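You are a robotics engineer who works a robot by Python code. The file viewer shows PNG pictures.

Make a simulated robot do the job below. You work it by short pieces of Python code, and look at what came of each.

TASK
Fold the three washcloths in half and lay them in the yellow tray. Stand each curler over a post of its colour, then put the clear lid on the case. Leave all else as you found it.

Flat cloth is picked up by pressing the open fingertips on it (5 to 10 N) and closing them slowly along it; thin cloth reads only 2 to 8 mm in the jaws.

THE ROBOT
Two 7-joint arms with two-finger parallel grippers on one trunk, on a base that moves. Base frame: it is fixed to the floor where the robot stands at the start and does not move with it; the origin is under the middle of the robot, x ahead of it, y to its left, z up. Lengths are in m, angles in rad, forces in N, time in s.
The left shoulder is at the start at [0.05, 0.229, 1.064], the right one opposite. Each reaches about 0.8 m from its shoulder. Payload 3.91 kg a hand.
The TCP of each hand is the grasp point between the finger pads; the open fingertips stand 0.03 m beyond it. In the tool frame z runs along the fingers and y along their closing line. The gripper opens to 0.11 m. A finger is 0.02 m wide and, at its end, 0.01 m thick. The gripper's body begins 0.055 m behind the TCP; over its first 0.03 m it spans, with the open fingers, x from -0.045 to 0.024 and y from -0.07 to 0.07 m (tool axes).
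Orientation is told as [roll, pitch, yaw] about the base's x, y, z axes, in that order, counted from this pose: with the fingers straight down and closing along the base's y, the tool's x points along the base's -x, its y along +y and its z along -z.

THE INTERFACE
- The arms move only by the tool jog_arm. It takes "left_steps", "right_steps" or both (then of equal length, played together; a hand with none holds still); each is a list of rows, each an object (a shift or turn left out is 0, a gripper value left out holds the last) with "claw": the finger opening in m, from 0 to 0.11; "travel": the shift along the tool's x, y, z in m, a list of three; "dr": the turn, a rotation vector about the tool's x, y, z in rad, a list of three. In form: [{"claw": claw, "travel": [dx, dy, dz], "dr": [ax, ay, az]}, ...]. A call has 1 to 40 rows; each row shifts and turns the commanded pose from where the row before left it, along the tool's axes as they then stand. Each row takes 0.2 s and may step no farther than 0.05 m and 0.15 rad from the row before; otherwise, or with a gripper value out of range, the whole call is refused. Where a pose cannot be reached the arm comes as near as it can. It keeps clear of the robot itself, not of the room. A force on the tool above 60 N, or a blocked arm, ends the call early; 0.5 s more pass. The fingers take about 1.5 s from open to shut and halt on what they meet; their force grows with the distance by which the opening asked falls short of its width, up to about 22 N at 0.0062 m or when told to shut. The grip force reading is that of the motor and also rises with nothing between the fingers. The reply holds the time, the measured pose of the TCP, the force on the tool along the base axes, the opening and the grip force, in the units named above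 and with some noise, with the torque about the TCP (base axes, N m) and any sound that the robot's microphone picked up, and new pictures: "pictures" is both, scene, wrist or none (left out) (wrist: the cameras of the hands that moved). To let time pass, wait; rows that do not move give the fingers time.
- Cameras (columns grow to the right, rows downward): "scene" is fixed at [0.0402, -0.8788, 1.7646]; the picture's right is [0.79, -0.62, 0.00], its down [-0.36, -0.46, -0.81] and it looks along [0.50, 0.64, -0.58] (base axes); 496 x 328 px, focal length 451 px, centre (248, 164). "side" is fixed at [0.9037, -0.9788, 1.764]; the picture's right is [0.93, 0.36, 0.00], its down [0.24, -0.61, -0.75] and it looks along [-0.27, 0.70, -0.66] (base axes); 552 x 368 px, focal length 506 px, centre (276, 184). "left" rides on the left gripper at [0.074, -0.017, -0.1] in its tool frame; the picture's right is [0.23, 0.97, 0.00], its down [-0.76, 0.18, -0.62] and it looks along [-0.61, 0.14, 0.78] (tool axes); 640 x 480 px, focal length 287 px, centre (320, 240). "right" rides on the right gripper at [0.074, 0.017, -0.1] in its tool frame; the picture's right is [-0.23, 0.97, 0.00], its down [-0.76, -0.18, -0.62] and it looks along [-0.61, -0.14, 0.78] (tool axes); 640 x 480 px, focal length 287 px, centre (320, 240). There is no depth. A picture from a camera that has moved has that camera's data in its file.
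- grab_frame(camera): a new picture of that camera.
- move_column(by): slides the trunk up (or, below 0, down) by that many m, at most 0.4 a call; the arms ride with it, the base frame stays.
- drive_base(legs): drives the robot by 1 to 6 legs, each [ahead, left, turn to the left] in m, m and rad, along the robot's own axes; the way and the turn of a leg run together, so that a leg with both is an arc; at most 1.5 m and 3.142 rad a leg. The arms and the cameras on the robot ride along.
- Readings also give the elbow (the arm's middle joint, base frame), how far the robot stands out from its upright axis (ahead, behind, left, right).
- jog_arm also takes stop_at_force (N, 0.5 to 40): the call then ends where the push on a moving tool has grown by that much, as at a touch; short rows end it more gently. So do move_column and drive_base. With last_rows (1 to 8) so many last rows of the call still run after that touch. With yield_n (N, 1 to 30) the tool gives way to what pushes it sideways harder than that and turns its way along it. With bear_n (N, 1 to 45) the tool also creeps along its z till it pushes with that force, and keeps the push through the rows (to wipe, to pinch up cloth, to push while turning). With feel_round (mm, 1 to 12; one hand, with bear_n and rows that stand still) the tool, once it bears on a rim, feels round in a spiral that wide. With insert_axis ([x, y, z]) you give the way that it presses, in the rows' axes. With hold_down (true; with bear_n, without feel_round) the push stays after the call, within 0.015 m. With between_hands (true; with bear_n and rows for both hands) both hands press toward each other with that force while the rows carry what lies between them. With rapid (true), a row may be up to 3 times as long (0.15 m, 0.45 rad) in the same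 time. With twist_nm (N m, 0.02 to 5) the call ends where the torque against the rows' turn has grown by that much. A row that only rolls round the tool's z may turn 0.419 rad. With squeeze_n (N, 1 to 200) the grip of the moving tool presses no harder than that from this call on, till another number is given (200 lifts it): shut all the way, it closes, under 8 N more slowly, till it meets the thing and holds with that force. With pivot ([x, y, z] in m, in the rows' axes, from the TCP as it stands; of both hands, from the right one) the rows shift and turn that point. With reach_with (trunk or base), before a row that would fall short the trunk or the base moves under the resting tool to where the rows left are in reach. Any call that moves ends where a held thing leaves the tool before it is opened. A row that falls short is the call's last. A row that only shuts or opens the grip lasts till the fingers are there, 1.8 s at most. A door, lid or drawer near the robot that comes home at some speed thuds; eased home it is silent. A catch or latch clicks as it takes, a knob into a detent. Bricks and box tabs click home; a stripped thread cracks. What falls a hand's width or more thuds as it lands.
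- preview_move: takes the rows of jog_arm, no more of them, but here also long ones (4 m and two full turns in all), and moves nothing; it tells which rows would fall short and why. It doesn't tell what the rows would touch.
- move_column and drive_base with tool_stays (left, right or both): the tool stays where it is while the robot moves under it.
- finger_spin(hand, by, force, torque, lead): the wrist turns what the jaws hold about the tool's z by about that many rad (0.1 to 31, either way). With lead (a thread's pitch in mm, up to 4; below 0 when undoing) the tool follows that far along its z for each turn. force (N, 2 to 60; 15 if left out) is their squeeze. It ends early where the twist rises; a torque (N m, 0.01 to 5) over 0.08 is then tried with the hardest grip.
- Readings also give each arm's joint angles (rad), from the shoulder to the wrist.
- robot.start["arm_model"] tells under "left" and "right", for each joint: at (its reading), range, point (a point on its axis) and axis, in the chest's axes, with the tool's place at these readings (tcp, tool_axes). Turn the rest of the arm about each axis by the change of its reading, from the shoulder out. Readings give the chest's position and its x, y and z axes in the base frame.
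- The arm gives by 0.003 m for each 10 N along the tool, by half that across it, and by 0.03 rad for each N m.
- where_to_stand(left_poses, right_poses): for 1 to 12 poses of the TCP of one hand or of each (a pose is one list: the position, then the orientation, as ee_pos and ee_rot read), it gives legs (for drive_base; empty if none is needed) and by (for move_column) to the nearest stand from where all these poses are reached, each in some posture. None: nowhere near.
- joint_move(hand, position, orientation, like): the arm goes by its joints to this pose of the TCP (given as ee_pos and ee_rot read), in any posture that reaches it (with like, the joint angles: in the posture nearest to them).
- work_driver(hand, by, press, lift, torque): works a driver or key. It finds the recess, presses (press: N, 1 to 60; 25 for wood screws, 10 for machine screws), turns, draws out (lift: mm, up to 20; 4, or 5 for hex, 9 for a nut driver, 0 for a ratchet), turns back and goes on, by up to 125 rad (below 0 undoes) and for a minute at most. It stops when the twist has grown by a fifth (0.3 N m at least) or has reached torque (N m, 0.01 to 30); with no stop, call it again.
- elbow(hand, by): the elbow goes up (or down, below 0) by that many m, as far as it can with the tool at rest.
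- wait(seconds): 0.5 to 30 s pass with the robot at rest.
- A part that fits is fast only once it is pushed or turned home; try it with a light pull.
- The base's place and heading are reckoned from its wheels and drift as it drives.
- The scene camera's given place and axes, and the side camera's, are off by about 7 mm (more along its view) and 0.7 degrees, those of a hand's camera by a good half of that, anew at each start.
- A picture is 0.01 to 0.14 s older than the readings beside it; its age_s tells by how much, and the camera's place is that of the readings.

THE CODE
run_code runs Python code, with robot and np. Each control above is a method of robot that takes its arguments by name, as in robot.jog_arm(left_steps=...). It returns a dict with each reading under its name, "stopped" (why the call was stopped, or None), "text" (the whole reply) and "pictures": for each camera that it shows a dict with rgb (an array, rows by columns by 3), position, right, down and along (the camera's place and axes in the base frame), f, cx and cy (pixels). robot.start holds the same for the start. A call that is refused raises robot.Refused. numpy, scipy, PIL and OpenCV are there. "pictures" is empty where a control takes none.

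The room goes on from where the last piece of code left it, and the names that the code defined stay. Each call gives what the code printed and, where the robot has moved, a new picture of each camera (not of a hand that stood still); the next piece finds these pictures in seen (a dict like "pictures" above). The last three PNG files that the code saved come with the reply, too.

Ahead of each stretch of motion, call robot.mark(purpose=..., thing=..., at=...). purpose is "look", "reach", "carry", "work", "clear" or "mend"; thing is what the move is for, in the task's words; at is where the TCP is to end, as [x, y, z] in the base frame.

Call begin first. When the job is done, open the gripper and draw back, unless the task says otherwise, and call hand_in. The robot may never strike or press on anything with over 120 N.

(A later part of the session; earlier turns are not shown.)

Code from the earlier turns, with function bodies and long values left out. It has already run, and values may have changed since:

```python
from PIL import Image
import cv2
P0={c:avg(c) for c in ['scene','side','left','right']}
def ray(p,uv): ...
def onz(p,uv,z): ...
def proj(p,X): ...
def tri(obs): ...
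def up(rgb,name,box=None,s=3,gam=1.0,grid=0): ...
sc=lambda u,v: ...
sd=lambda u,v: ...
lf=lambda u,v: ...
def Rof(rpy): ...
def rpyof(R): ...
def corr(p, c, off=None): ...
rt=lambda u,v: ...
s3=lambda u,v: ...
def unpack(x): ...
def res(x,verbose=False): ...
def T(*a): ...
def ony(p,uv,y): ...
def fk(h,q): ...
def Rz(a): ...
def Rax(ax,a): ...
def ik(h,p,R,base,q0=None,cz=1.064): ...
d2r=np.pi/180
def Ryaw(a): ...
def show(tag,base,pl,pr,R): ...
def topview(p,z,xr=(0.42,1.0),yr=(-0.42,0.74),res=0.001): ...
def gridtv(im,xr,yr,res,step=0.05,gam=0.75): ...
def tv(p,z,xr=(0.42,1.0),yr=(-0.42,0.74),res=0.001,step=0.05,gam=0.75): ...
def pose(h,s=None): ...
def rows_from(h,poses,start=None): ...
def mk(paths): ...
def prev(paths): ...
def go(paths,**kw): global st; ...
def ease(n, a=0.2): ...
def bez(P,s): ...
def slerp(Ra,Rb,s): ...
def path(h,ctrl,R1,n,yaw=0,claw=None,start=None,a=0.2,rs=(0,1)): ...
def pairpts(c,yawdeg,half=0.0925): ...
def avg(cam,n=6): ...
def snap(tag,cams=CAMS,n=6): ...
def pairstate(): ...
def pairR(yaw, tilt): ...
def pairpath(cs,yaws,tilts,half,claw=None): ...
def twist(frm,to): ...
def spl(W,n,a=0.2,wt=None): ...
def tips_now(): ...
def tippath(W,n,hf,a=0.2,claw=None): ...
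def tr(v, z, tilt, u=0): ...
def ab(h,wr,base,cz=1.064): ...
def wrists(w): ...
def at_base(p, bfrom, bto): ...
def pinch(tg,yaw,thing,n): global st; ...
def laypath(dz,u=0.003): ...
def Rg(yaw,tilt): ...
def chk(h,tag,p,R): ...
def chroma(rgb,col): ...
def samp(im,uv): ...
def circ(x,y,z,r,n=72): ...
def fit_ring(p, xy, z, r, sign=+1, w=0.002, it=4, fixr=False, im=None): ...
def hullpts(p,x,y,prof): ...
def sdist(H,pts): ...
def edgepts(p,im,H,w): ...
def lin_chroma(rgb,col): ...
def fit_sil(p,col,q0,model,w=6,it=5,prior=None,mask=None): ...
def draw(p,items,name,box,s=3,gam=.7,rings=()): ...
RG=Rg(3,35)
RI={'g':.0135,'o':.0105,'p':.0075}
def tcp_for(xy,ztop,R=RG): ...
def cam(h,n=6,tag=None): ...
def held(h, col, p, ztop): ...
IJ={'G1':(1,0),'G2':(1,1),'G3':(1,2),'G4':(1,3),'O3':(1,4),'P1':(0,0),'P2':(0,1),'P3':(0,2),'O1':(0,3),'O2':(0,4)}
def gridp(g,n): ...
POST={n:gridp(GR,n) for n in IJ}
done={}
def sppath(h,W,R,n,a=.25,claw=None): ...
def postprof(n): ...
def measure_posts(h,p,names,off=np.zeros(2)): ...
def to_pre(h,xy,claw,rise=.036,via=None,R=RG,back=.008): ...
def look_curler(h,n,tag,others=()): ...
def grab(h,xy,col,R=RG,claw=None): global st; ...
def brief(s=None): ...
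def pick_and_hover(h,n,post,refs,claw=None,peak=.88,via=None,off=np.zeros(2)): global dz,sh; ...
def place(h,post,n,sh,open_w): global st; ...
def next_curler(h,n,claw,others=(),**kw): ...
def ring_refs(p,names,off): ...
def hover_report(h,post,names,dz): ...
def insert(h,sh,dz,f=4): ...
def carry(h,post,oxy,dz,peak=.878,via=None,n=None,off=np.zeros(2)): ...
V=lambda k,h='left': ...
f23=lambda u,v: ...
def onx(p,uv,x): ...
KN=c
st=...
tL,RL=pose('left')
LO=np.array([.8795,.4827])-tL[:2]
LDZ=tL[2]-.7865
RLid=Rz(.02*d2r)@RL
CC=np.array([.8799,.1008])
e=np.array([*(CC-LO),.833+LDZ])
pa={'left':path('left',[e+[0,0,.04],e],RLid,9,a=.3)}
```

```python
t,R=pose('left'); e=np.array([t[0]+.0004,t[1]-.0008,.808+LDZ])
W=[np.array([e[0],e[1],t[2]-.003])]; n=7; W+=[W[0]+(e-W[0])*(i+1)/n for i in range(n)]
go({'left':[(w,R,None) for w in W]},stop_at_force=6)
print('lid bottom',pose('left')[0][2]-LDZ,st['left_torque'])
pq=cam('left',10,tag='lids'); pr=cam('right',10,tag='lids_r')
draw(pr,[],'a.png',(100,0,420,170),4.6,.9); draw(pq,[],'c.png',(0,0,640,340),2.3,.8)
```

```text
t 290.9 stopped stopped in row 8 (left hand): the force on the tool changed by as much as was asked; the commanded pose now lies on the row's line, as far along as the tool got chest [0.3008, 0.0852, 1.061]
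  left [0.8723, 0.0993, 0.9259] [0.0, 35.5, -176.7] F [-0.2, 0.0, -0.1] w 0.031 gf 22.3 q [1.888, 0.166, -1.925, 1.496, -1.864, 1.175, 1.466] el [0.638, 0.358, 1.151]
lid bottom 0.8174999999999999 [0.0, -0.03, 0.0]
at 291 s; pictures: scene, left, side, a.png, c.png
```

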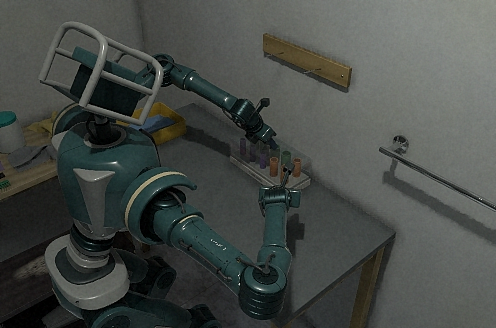

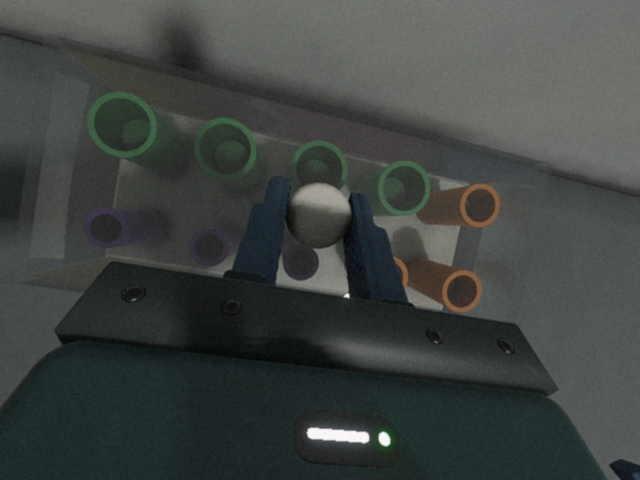

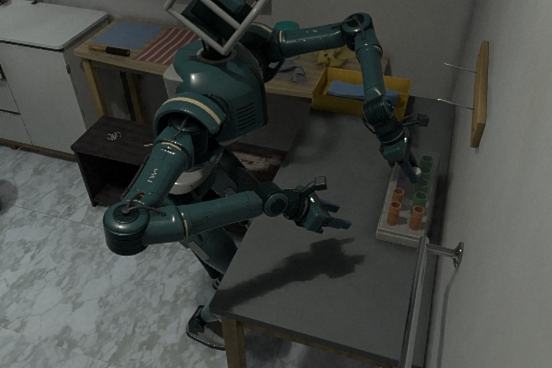

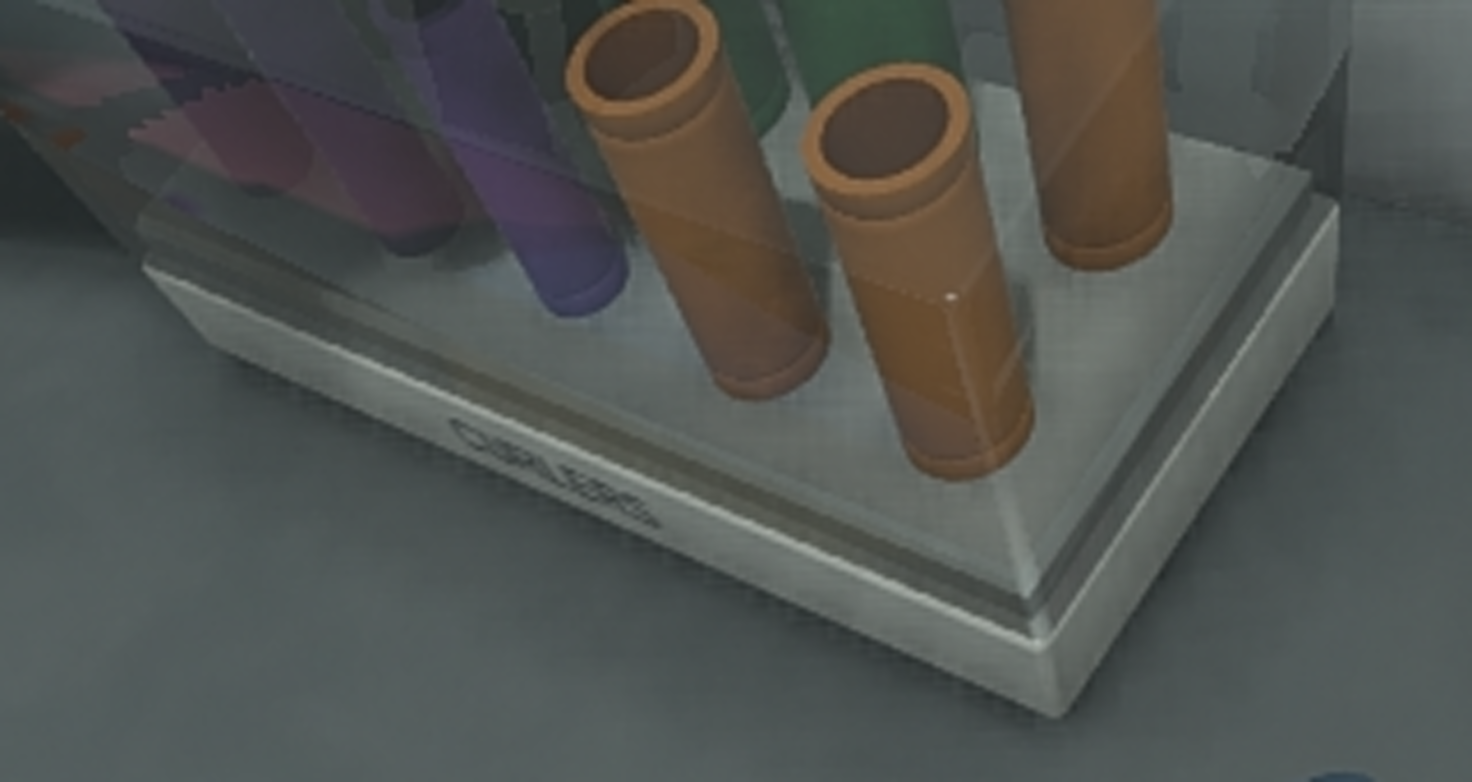

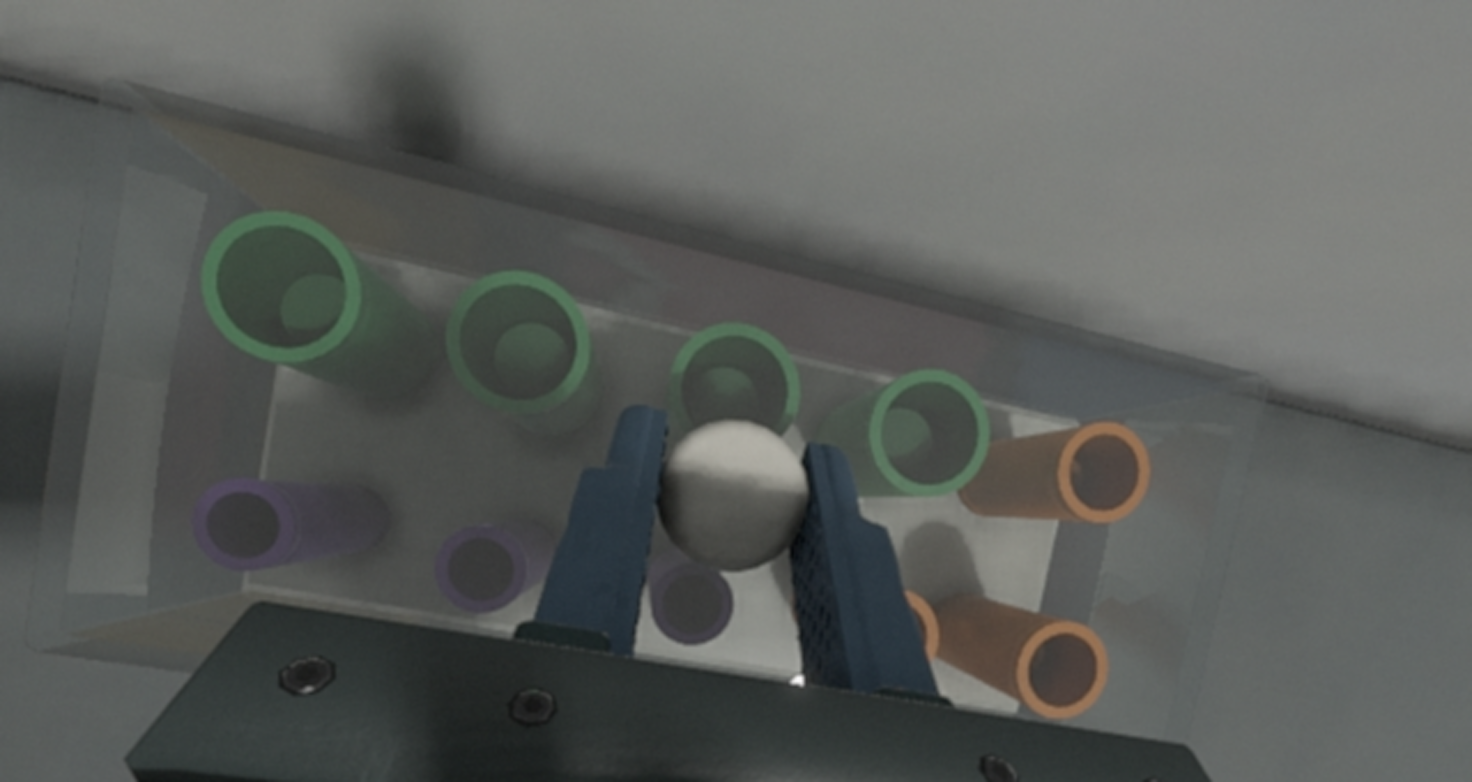

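```python
t,R=pose('left')
robot.mark(purpose='work',thing='clear lid',at=[float(v) for v in t])
go({'left':[(t+[0,0,-d],R,None) for d in(.001,.002,.003,.0035,.0035,.0035)]})
print('lid bottom',pose('left')[0][2]-LDZ,st['left_torque'])
pr2=cam('right',10,tag='lidp_r'); draw(pr2,[],'a.png',(100,0,420,170),4.6,.9)
print('picture change',np.abs(pr2['rgb']-pr['rgb'])[30:160,120:400].mean())
```

```text
t 292.2 stopped None chest [0.3006, 0.0852, 1.0611]
  left [0.8722, 0.0993, 0.9259] [0.0, 35.4, -176.8] F [1.4, -0.4, 5.3] w 0.031 gf 22.0 q [1.888, 0.166, -1.925, 1.494, -1.862, 1.176, 1.464] el [0.638, 0.358, 1.151]
lid bottom 0.8174999999999999 [-0.11, -0.05, 0.01]
picture change 1.8221473
at 292 s; pictures: scene, side, a.png
```

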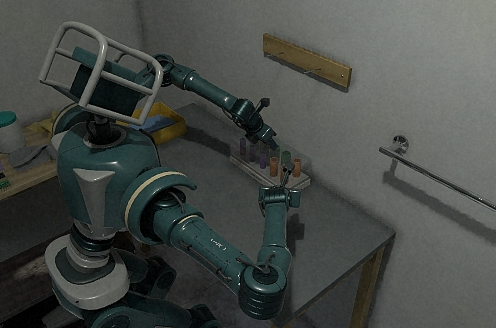

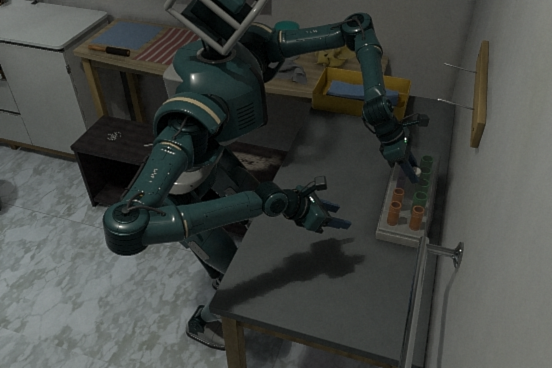

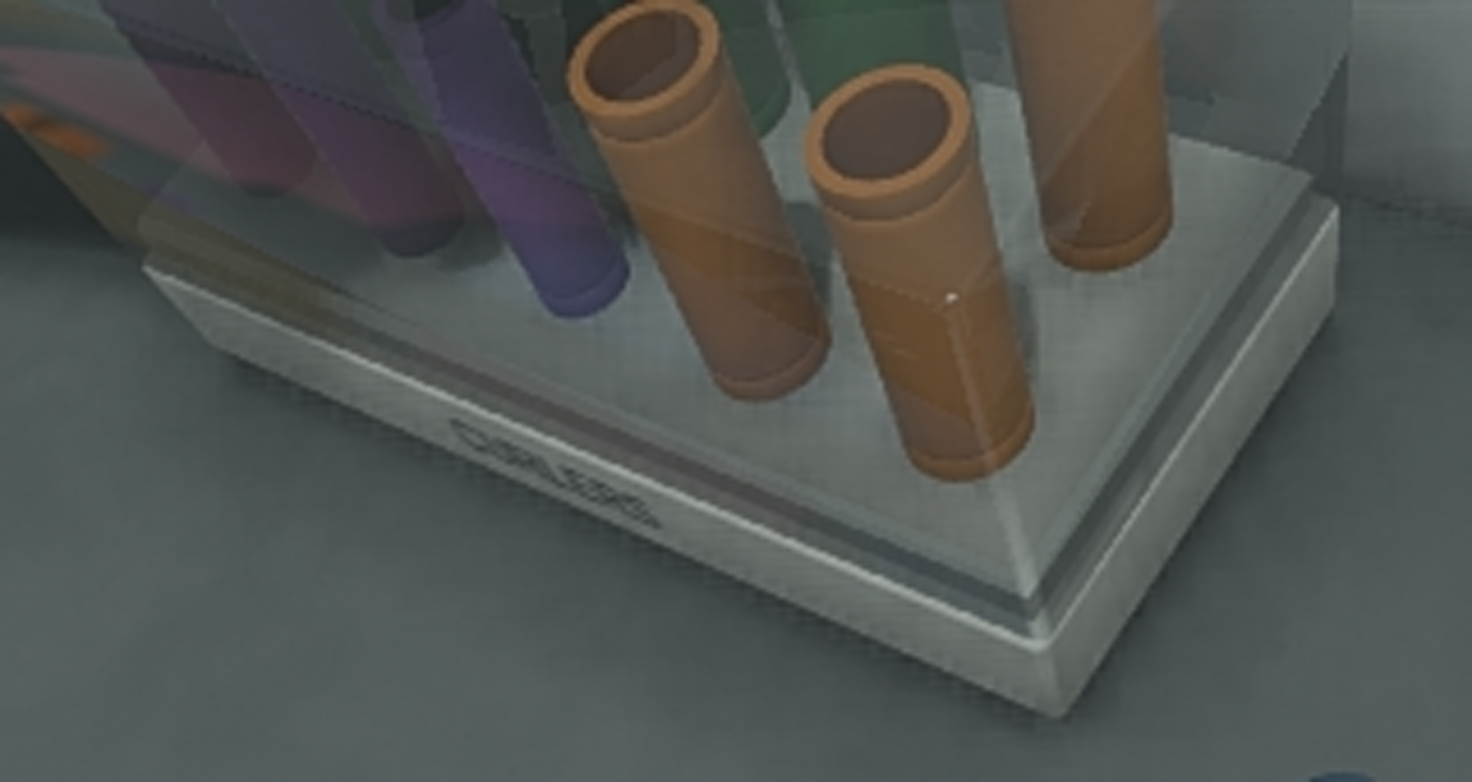

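```python
t,R=pose('left'); e=np.array([.735,.26,1.0])
robot.mark(purpose='clear',thing='clear lid',at=[float(v) for v in e])
go({'left':[(t+[0,0,.0005],R,None),(t+[0,0,.0005],R,.05)]})
if st['left_gripper_width']>.038:
    t=pose('left')[0]
    pa=sppath('left',[t+[-.01,0,.02],t+[-.04,.02,.048],e],RG,13)
    pa['left']=[(p,R_,.09 if i>3 else None) for i,(p,R_,_) in enumerate(pa['left'])]
    if prev(pa): go(pa)
Qf=snap('fin',n=10)
draw(Qf['left'],[],'a.png',(0,0,640,340),2.3,.7)
draw(Qf['right'],[],'b.png',(100,0,420,170),4.6,.9)
up(Qf['side']['rgb'],'c.png',(290,50,470,270),5,.7)
```

```text
t 293.0 stopped None chest [0.3005, 0.0853, 1.0611]
  left [0.8721, 0.1005, 0.9254] [-0.3, 35.2, -176.8] F [-1.0, 3.2, 5.4] w 0.0492 gf 0.0 q [1.887, 0.166, -1.925, 1.492, -1.859, 1.18, 1.461] el [0.638, 0.358, 1.151]
left_steps 13 max step 0.0246 0.001
every row is in reach
t 296.0 stopped None chest [0.3009, 0.0852, 1.0615]
  left [0.7352, 0.2589, 0.9972] [0.4, 34.9, -176.7] F [0.5, -0.2, -0.1] w 0.0898 gf 0.1 q [2.183, 0.819, -1.897, 2.232, -1.775, 1.323, 1.461] el [0.5249, 0.5351, 1.1861]
at 296 s; pictures: scene, left, side, a.png, b.png, c.png
```

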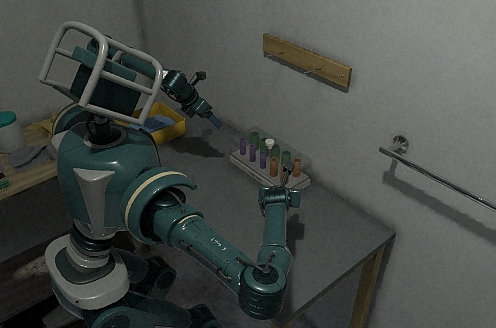

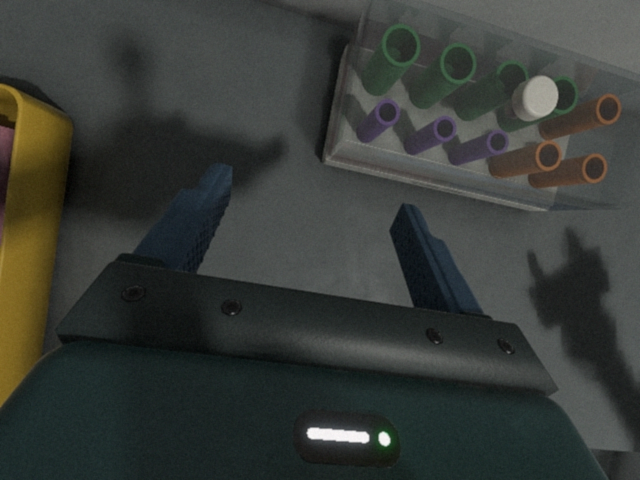

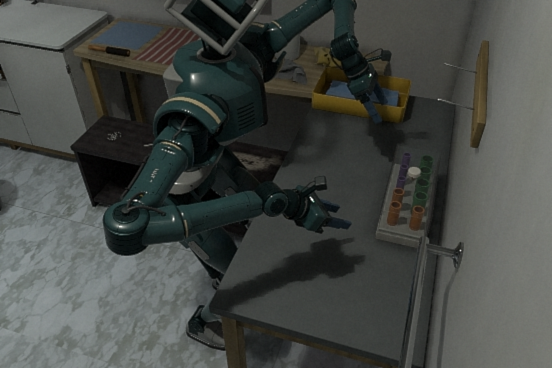

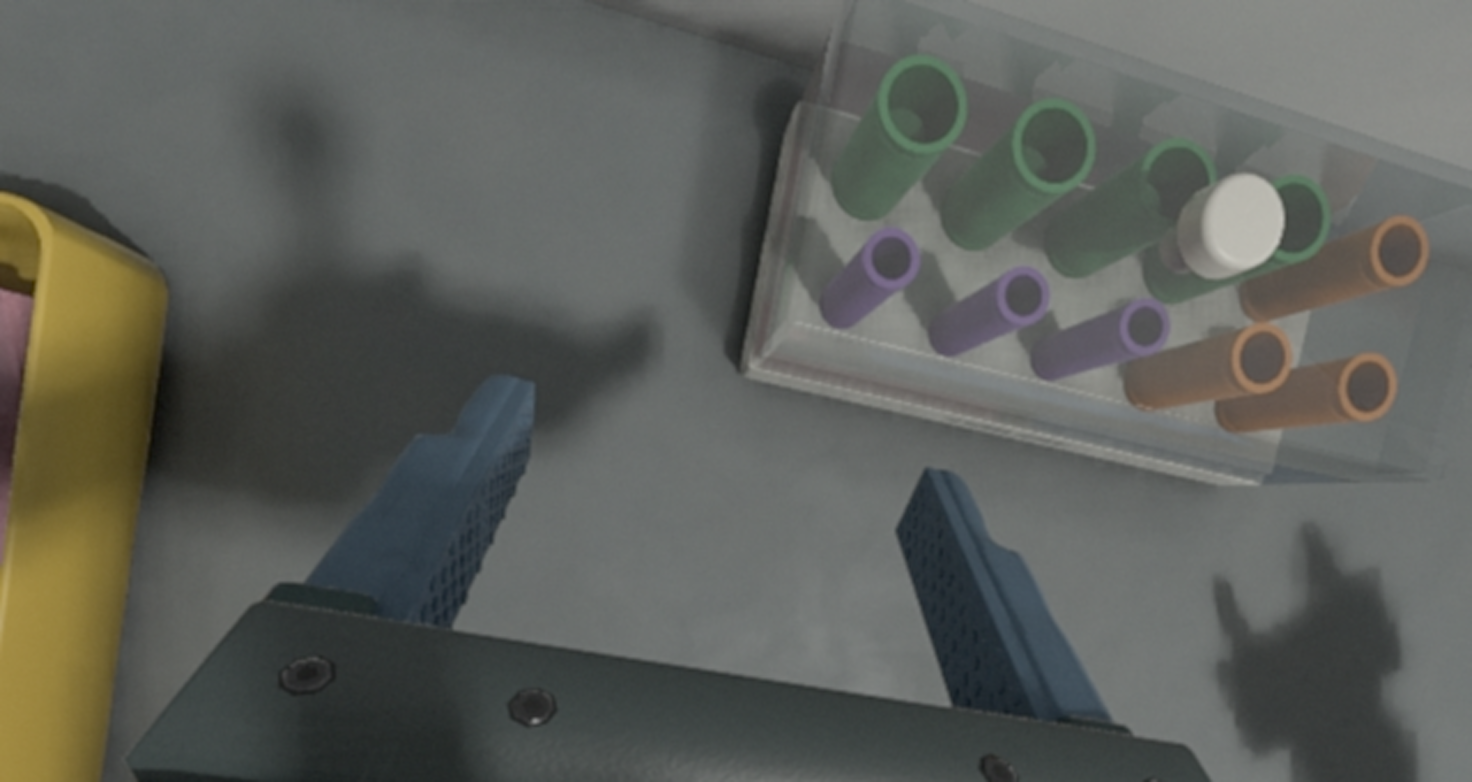

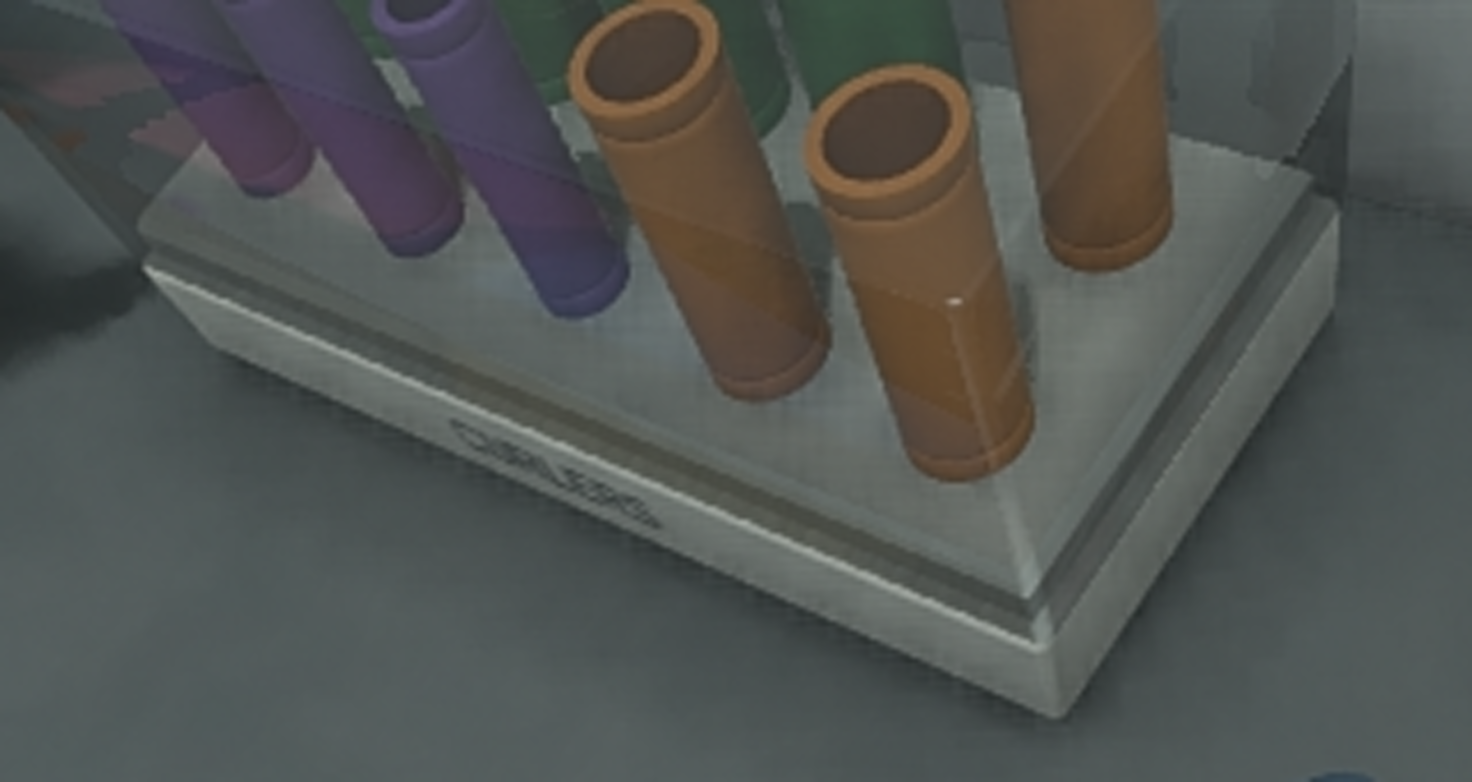

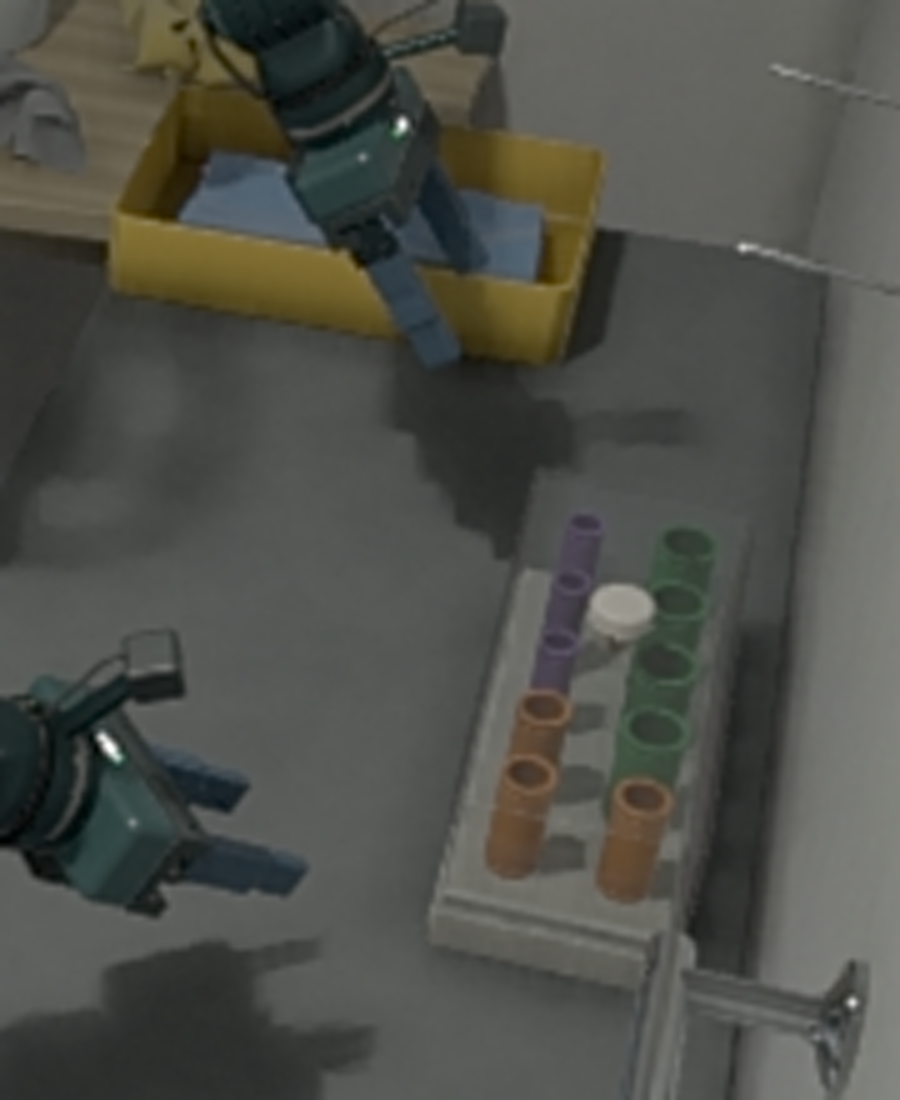

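```python
pf=Qf['left']
print('knob top',tri([(pf,f23(1238,222)),(Qf['side'],np.array([290+621/5,50+604/5]))]))
for n in IJ:
    c,r,e_,k=fit_ring(pf,POST[n]+[-.001,0],.8835,RI[n[0].lower()],w=.004); print(n,done[n],np.round((c-POST[n])*1000,1),round(r,4),k)
zl=.859+.031; zb_=.7865+.031; items=[]
def rect(z,a=.0625,b=.146): return np.array([[*(CC+Rz(2.8*d2r)[:2,:2]@[i*a,j*b]),z] for i,j in((-1,-1),(-1,1),(1,1),(1,-1))])
items=[proj(pf,rect(zl)),proj(pf,rect(zb_))]
draw(pf,items,'a.png',(300,0,640,230),4.3,.7)
rows=[]
for c in('scene','side'):
    a=P0[c]['rgb'];b=Qf[c]['rgb'];b=b*np.median(a)/np.median(b)
    im=np.hstack([a,b,np.clip(np.abs(a-b)*4,0,255)]); rows.append(cv2.resize(im,(1500,int(im.shape[0]*1500/im.shape[1]))))
Image.fromarray((255*(np.clip(np.vstack(rows),0,255)/255)**.75).astype(np.uint8)).save('b.png')
```

```text
knob top (array([0.87574269, 0.10289287, 0.91854687]), [array([-1. ,  3.7]), array([ 1. , -0.3])])
G1 g1 [-1.5  0.7] 0.0138 60
G2 g2 [-2.   1.2] 0.0137 60
G3 g3 [-2.1  1.2] 0.0139 42
G4 g4 [-1.7  2. ] 0.0136 45
O3 o3 [-1.8  3.9] 0.0105 60
P1 p1 [-1.3  1. ] 0.0076 60
P2 p2 [-2.1  0.8] 0.0076 60
P3 p3 [-1.7  1.9] 0.0076 60
O1 o1 [-1.7  1.6] 0.0105 60
O2 o2 [-2.2  3.6] 0.0104 60
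at 296 s; pictures: a.png, b.png
```

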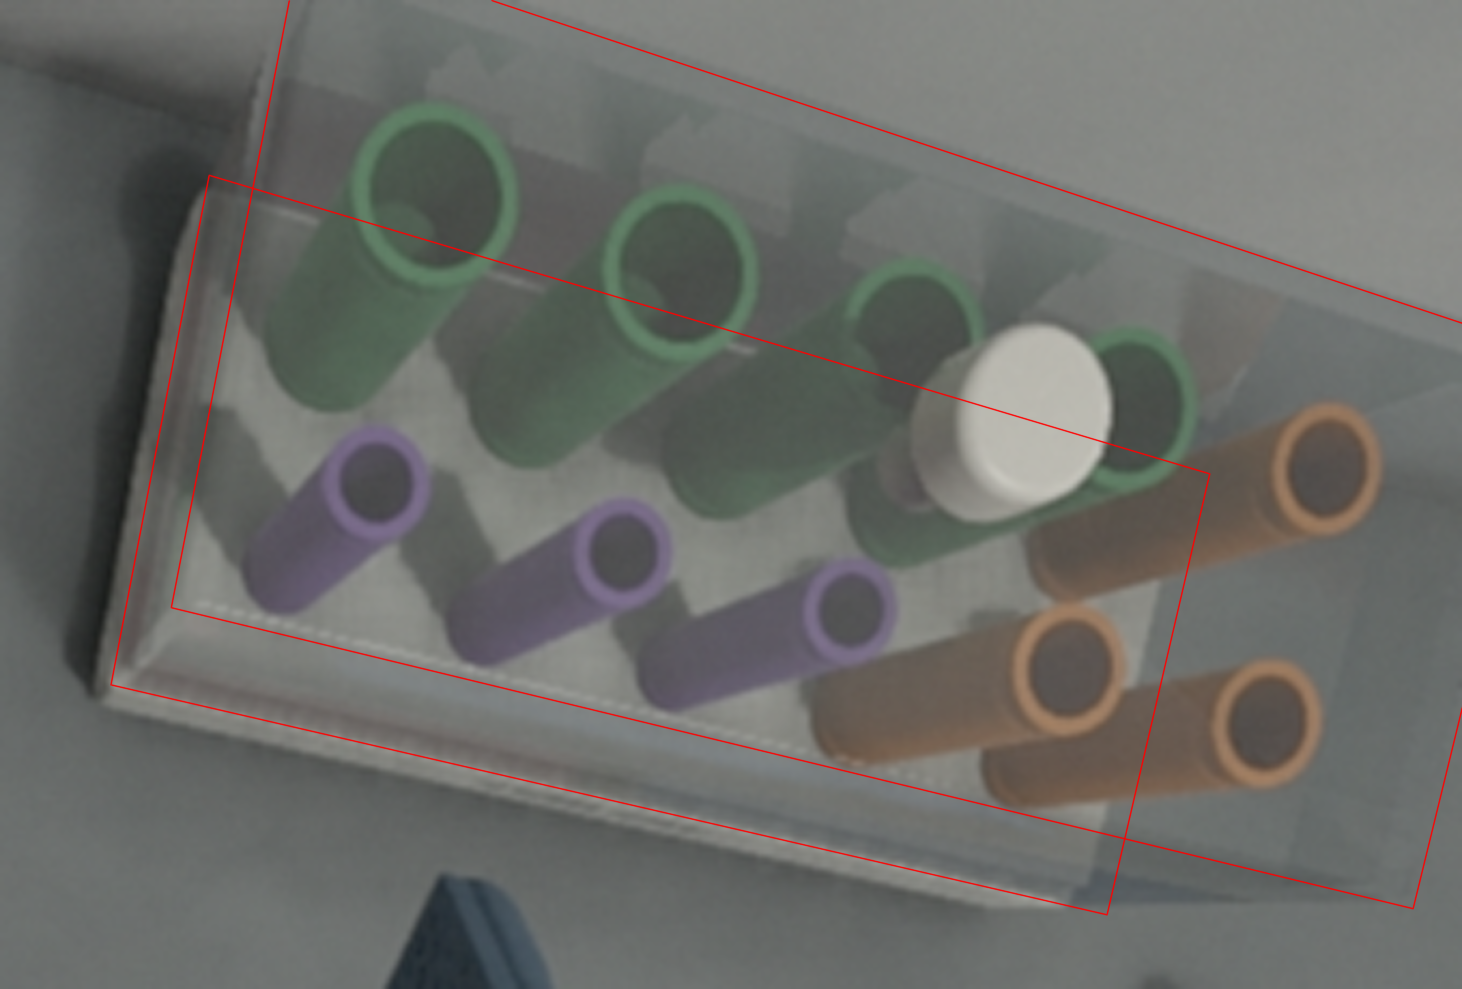

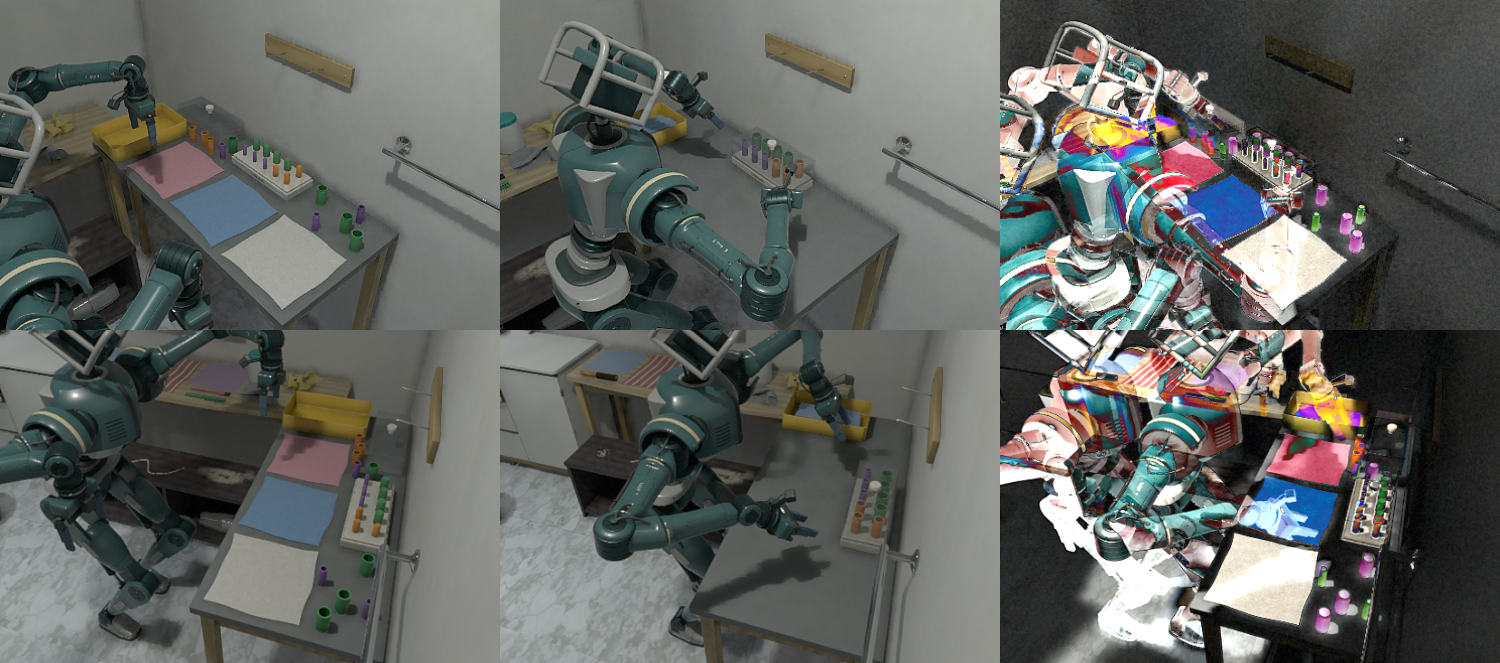

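Request:
hand_in()

```text
Handed in.
```

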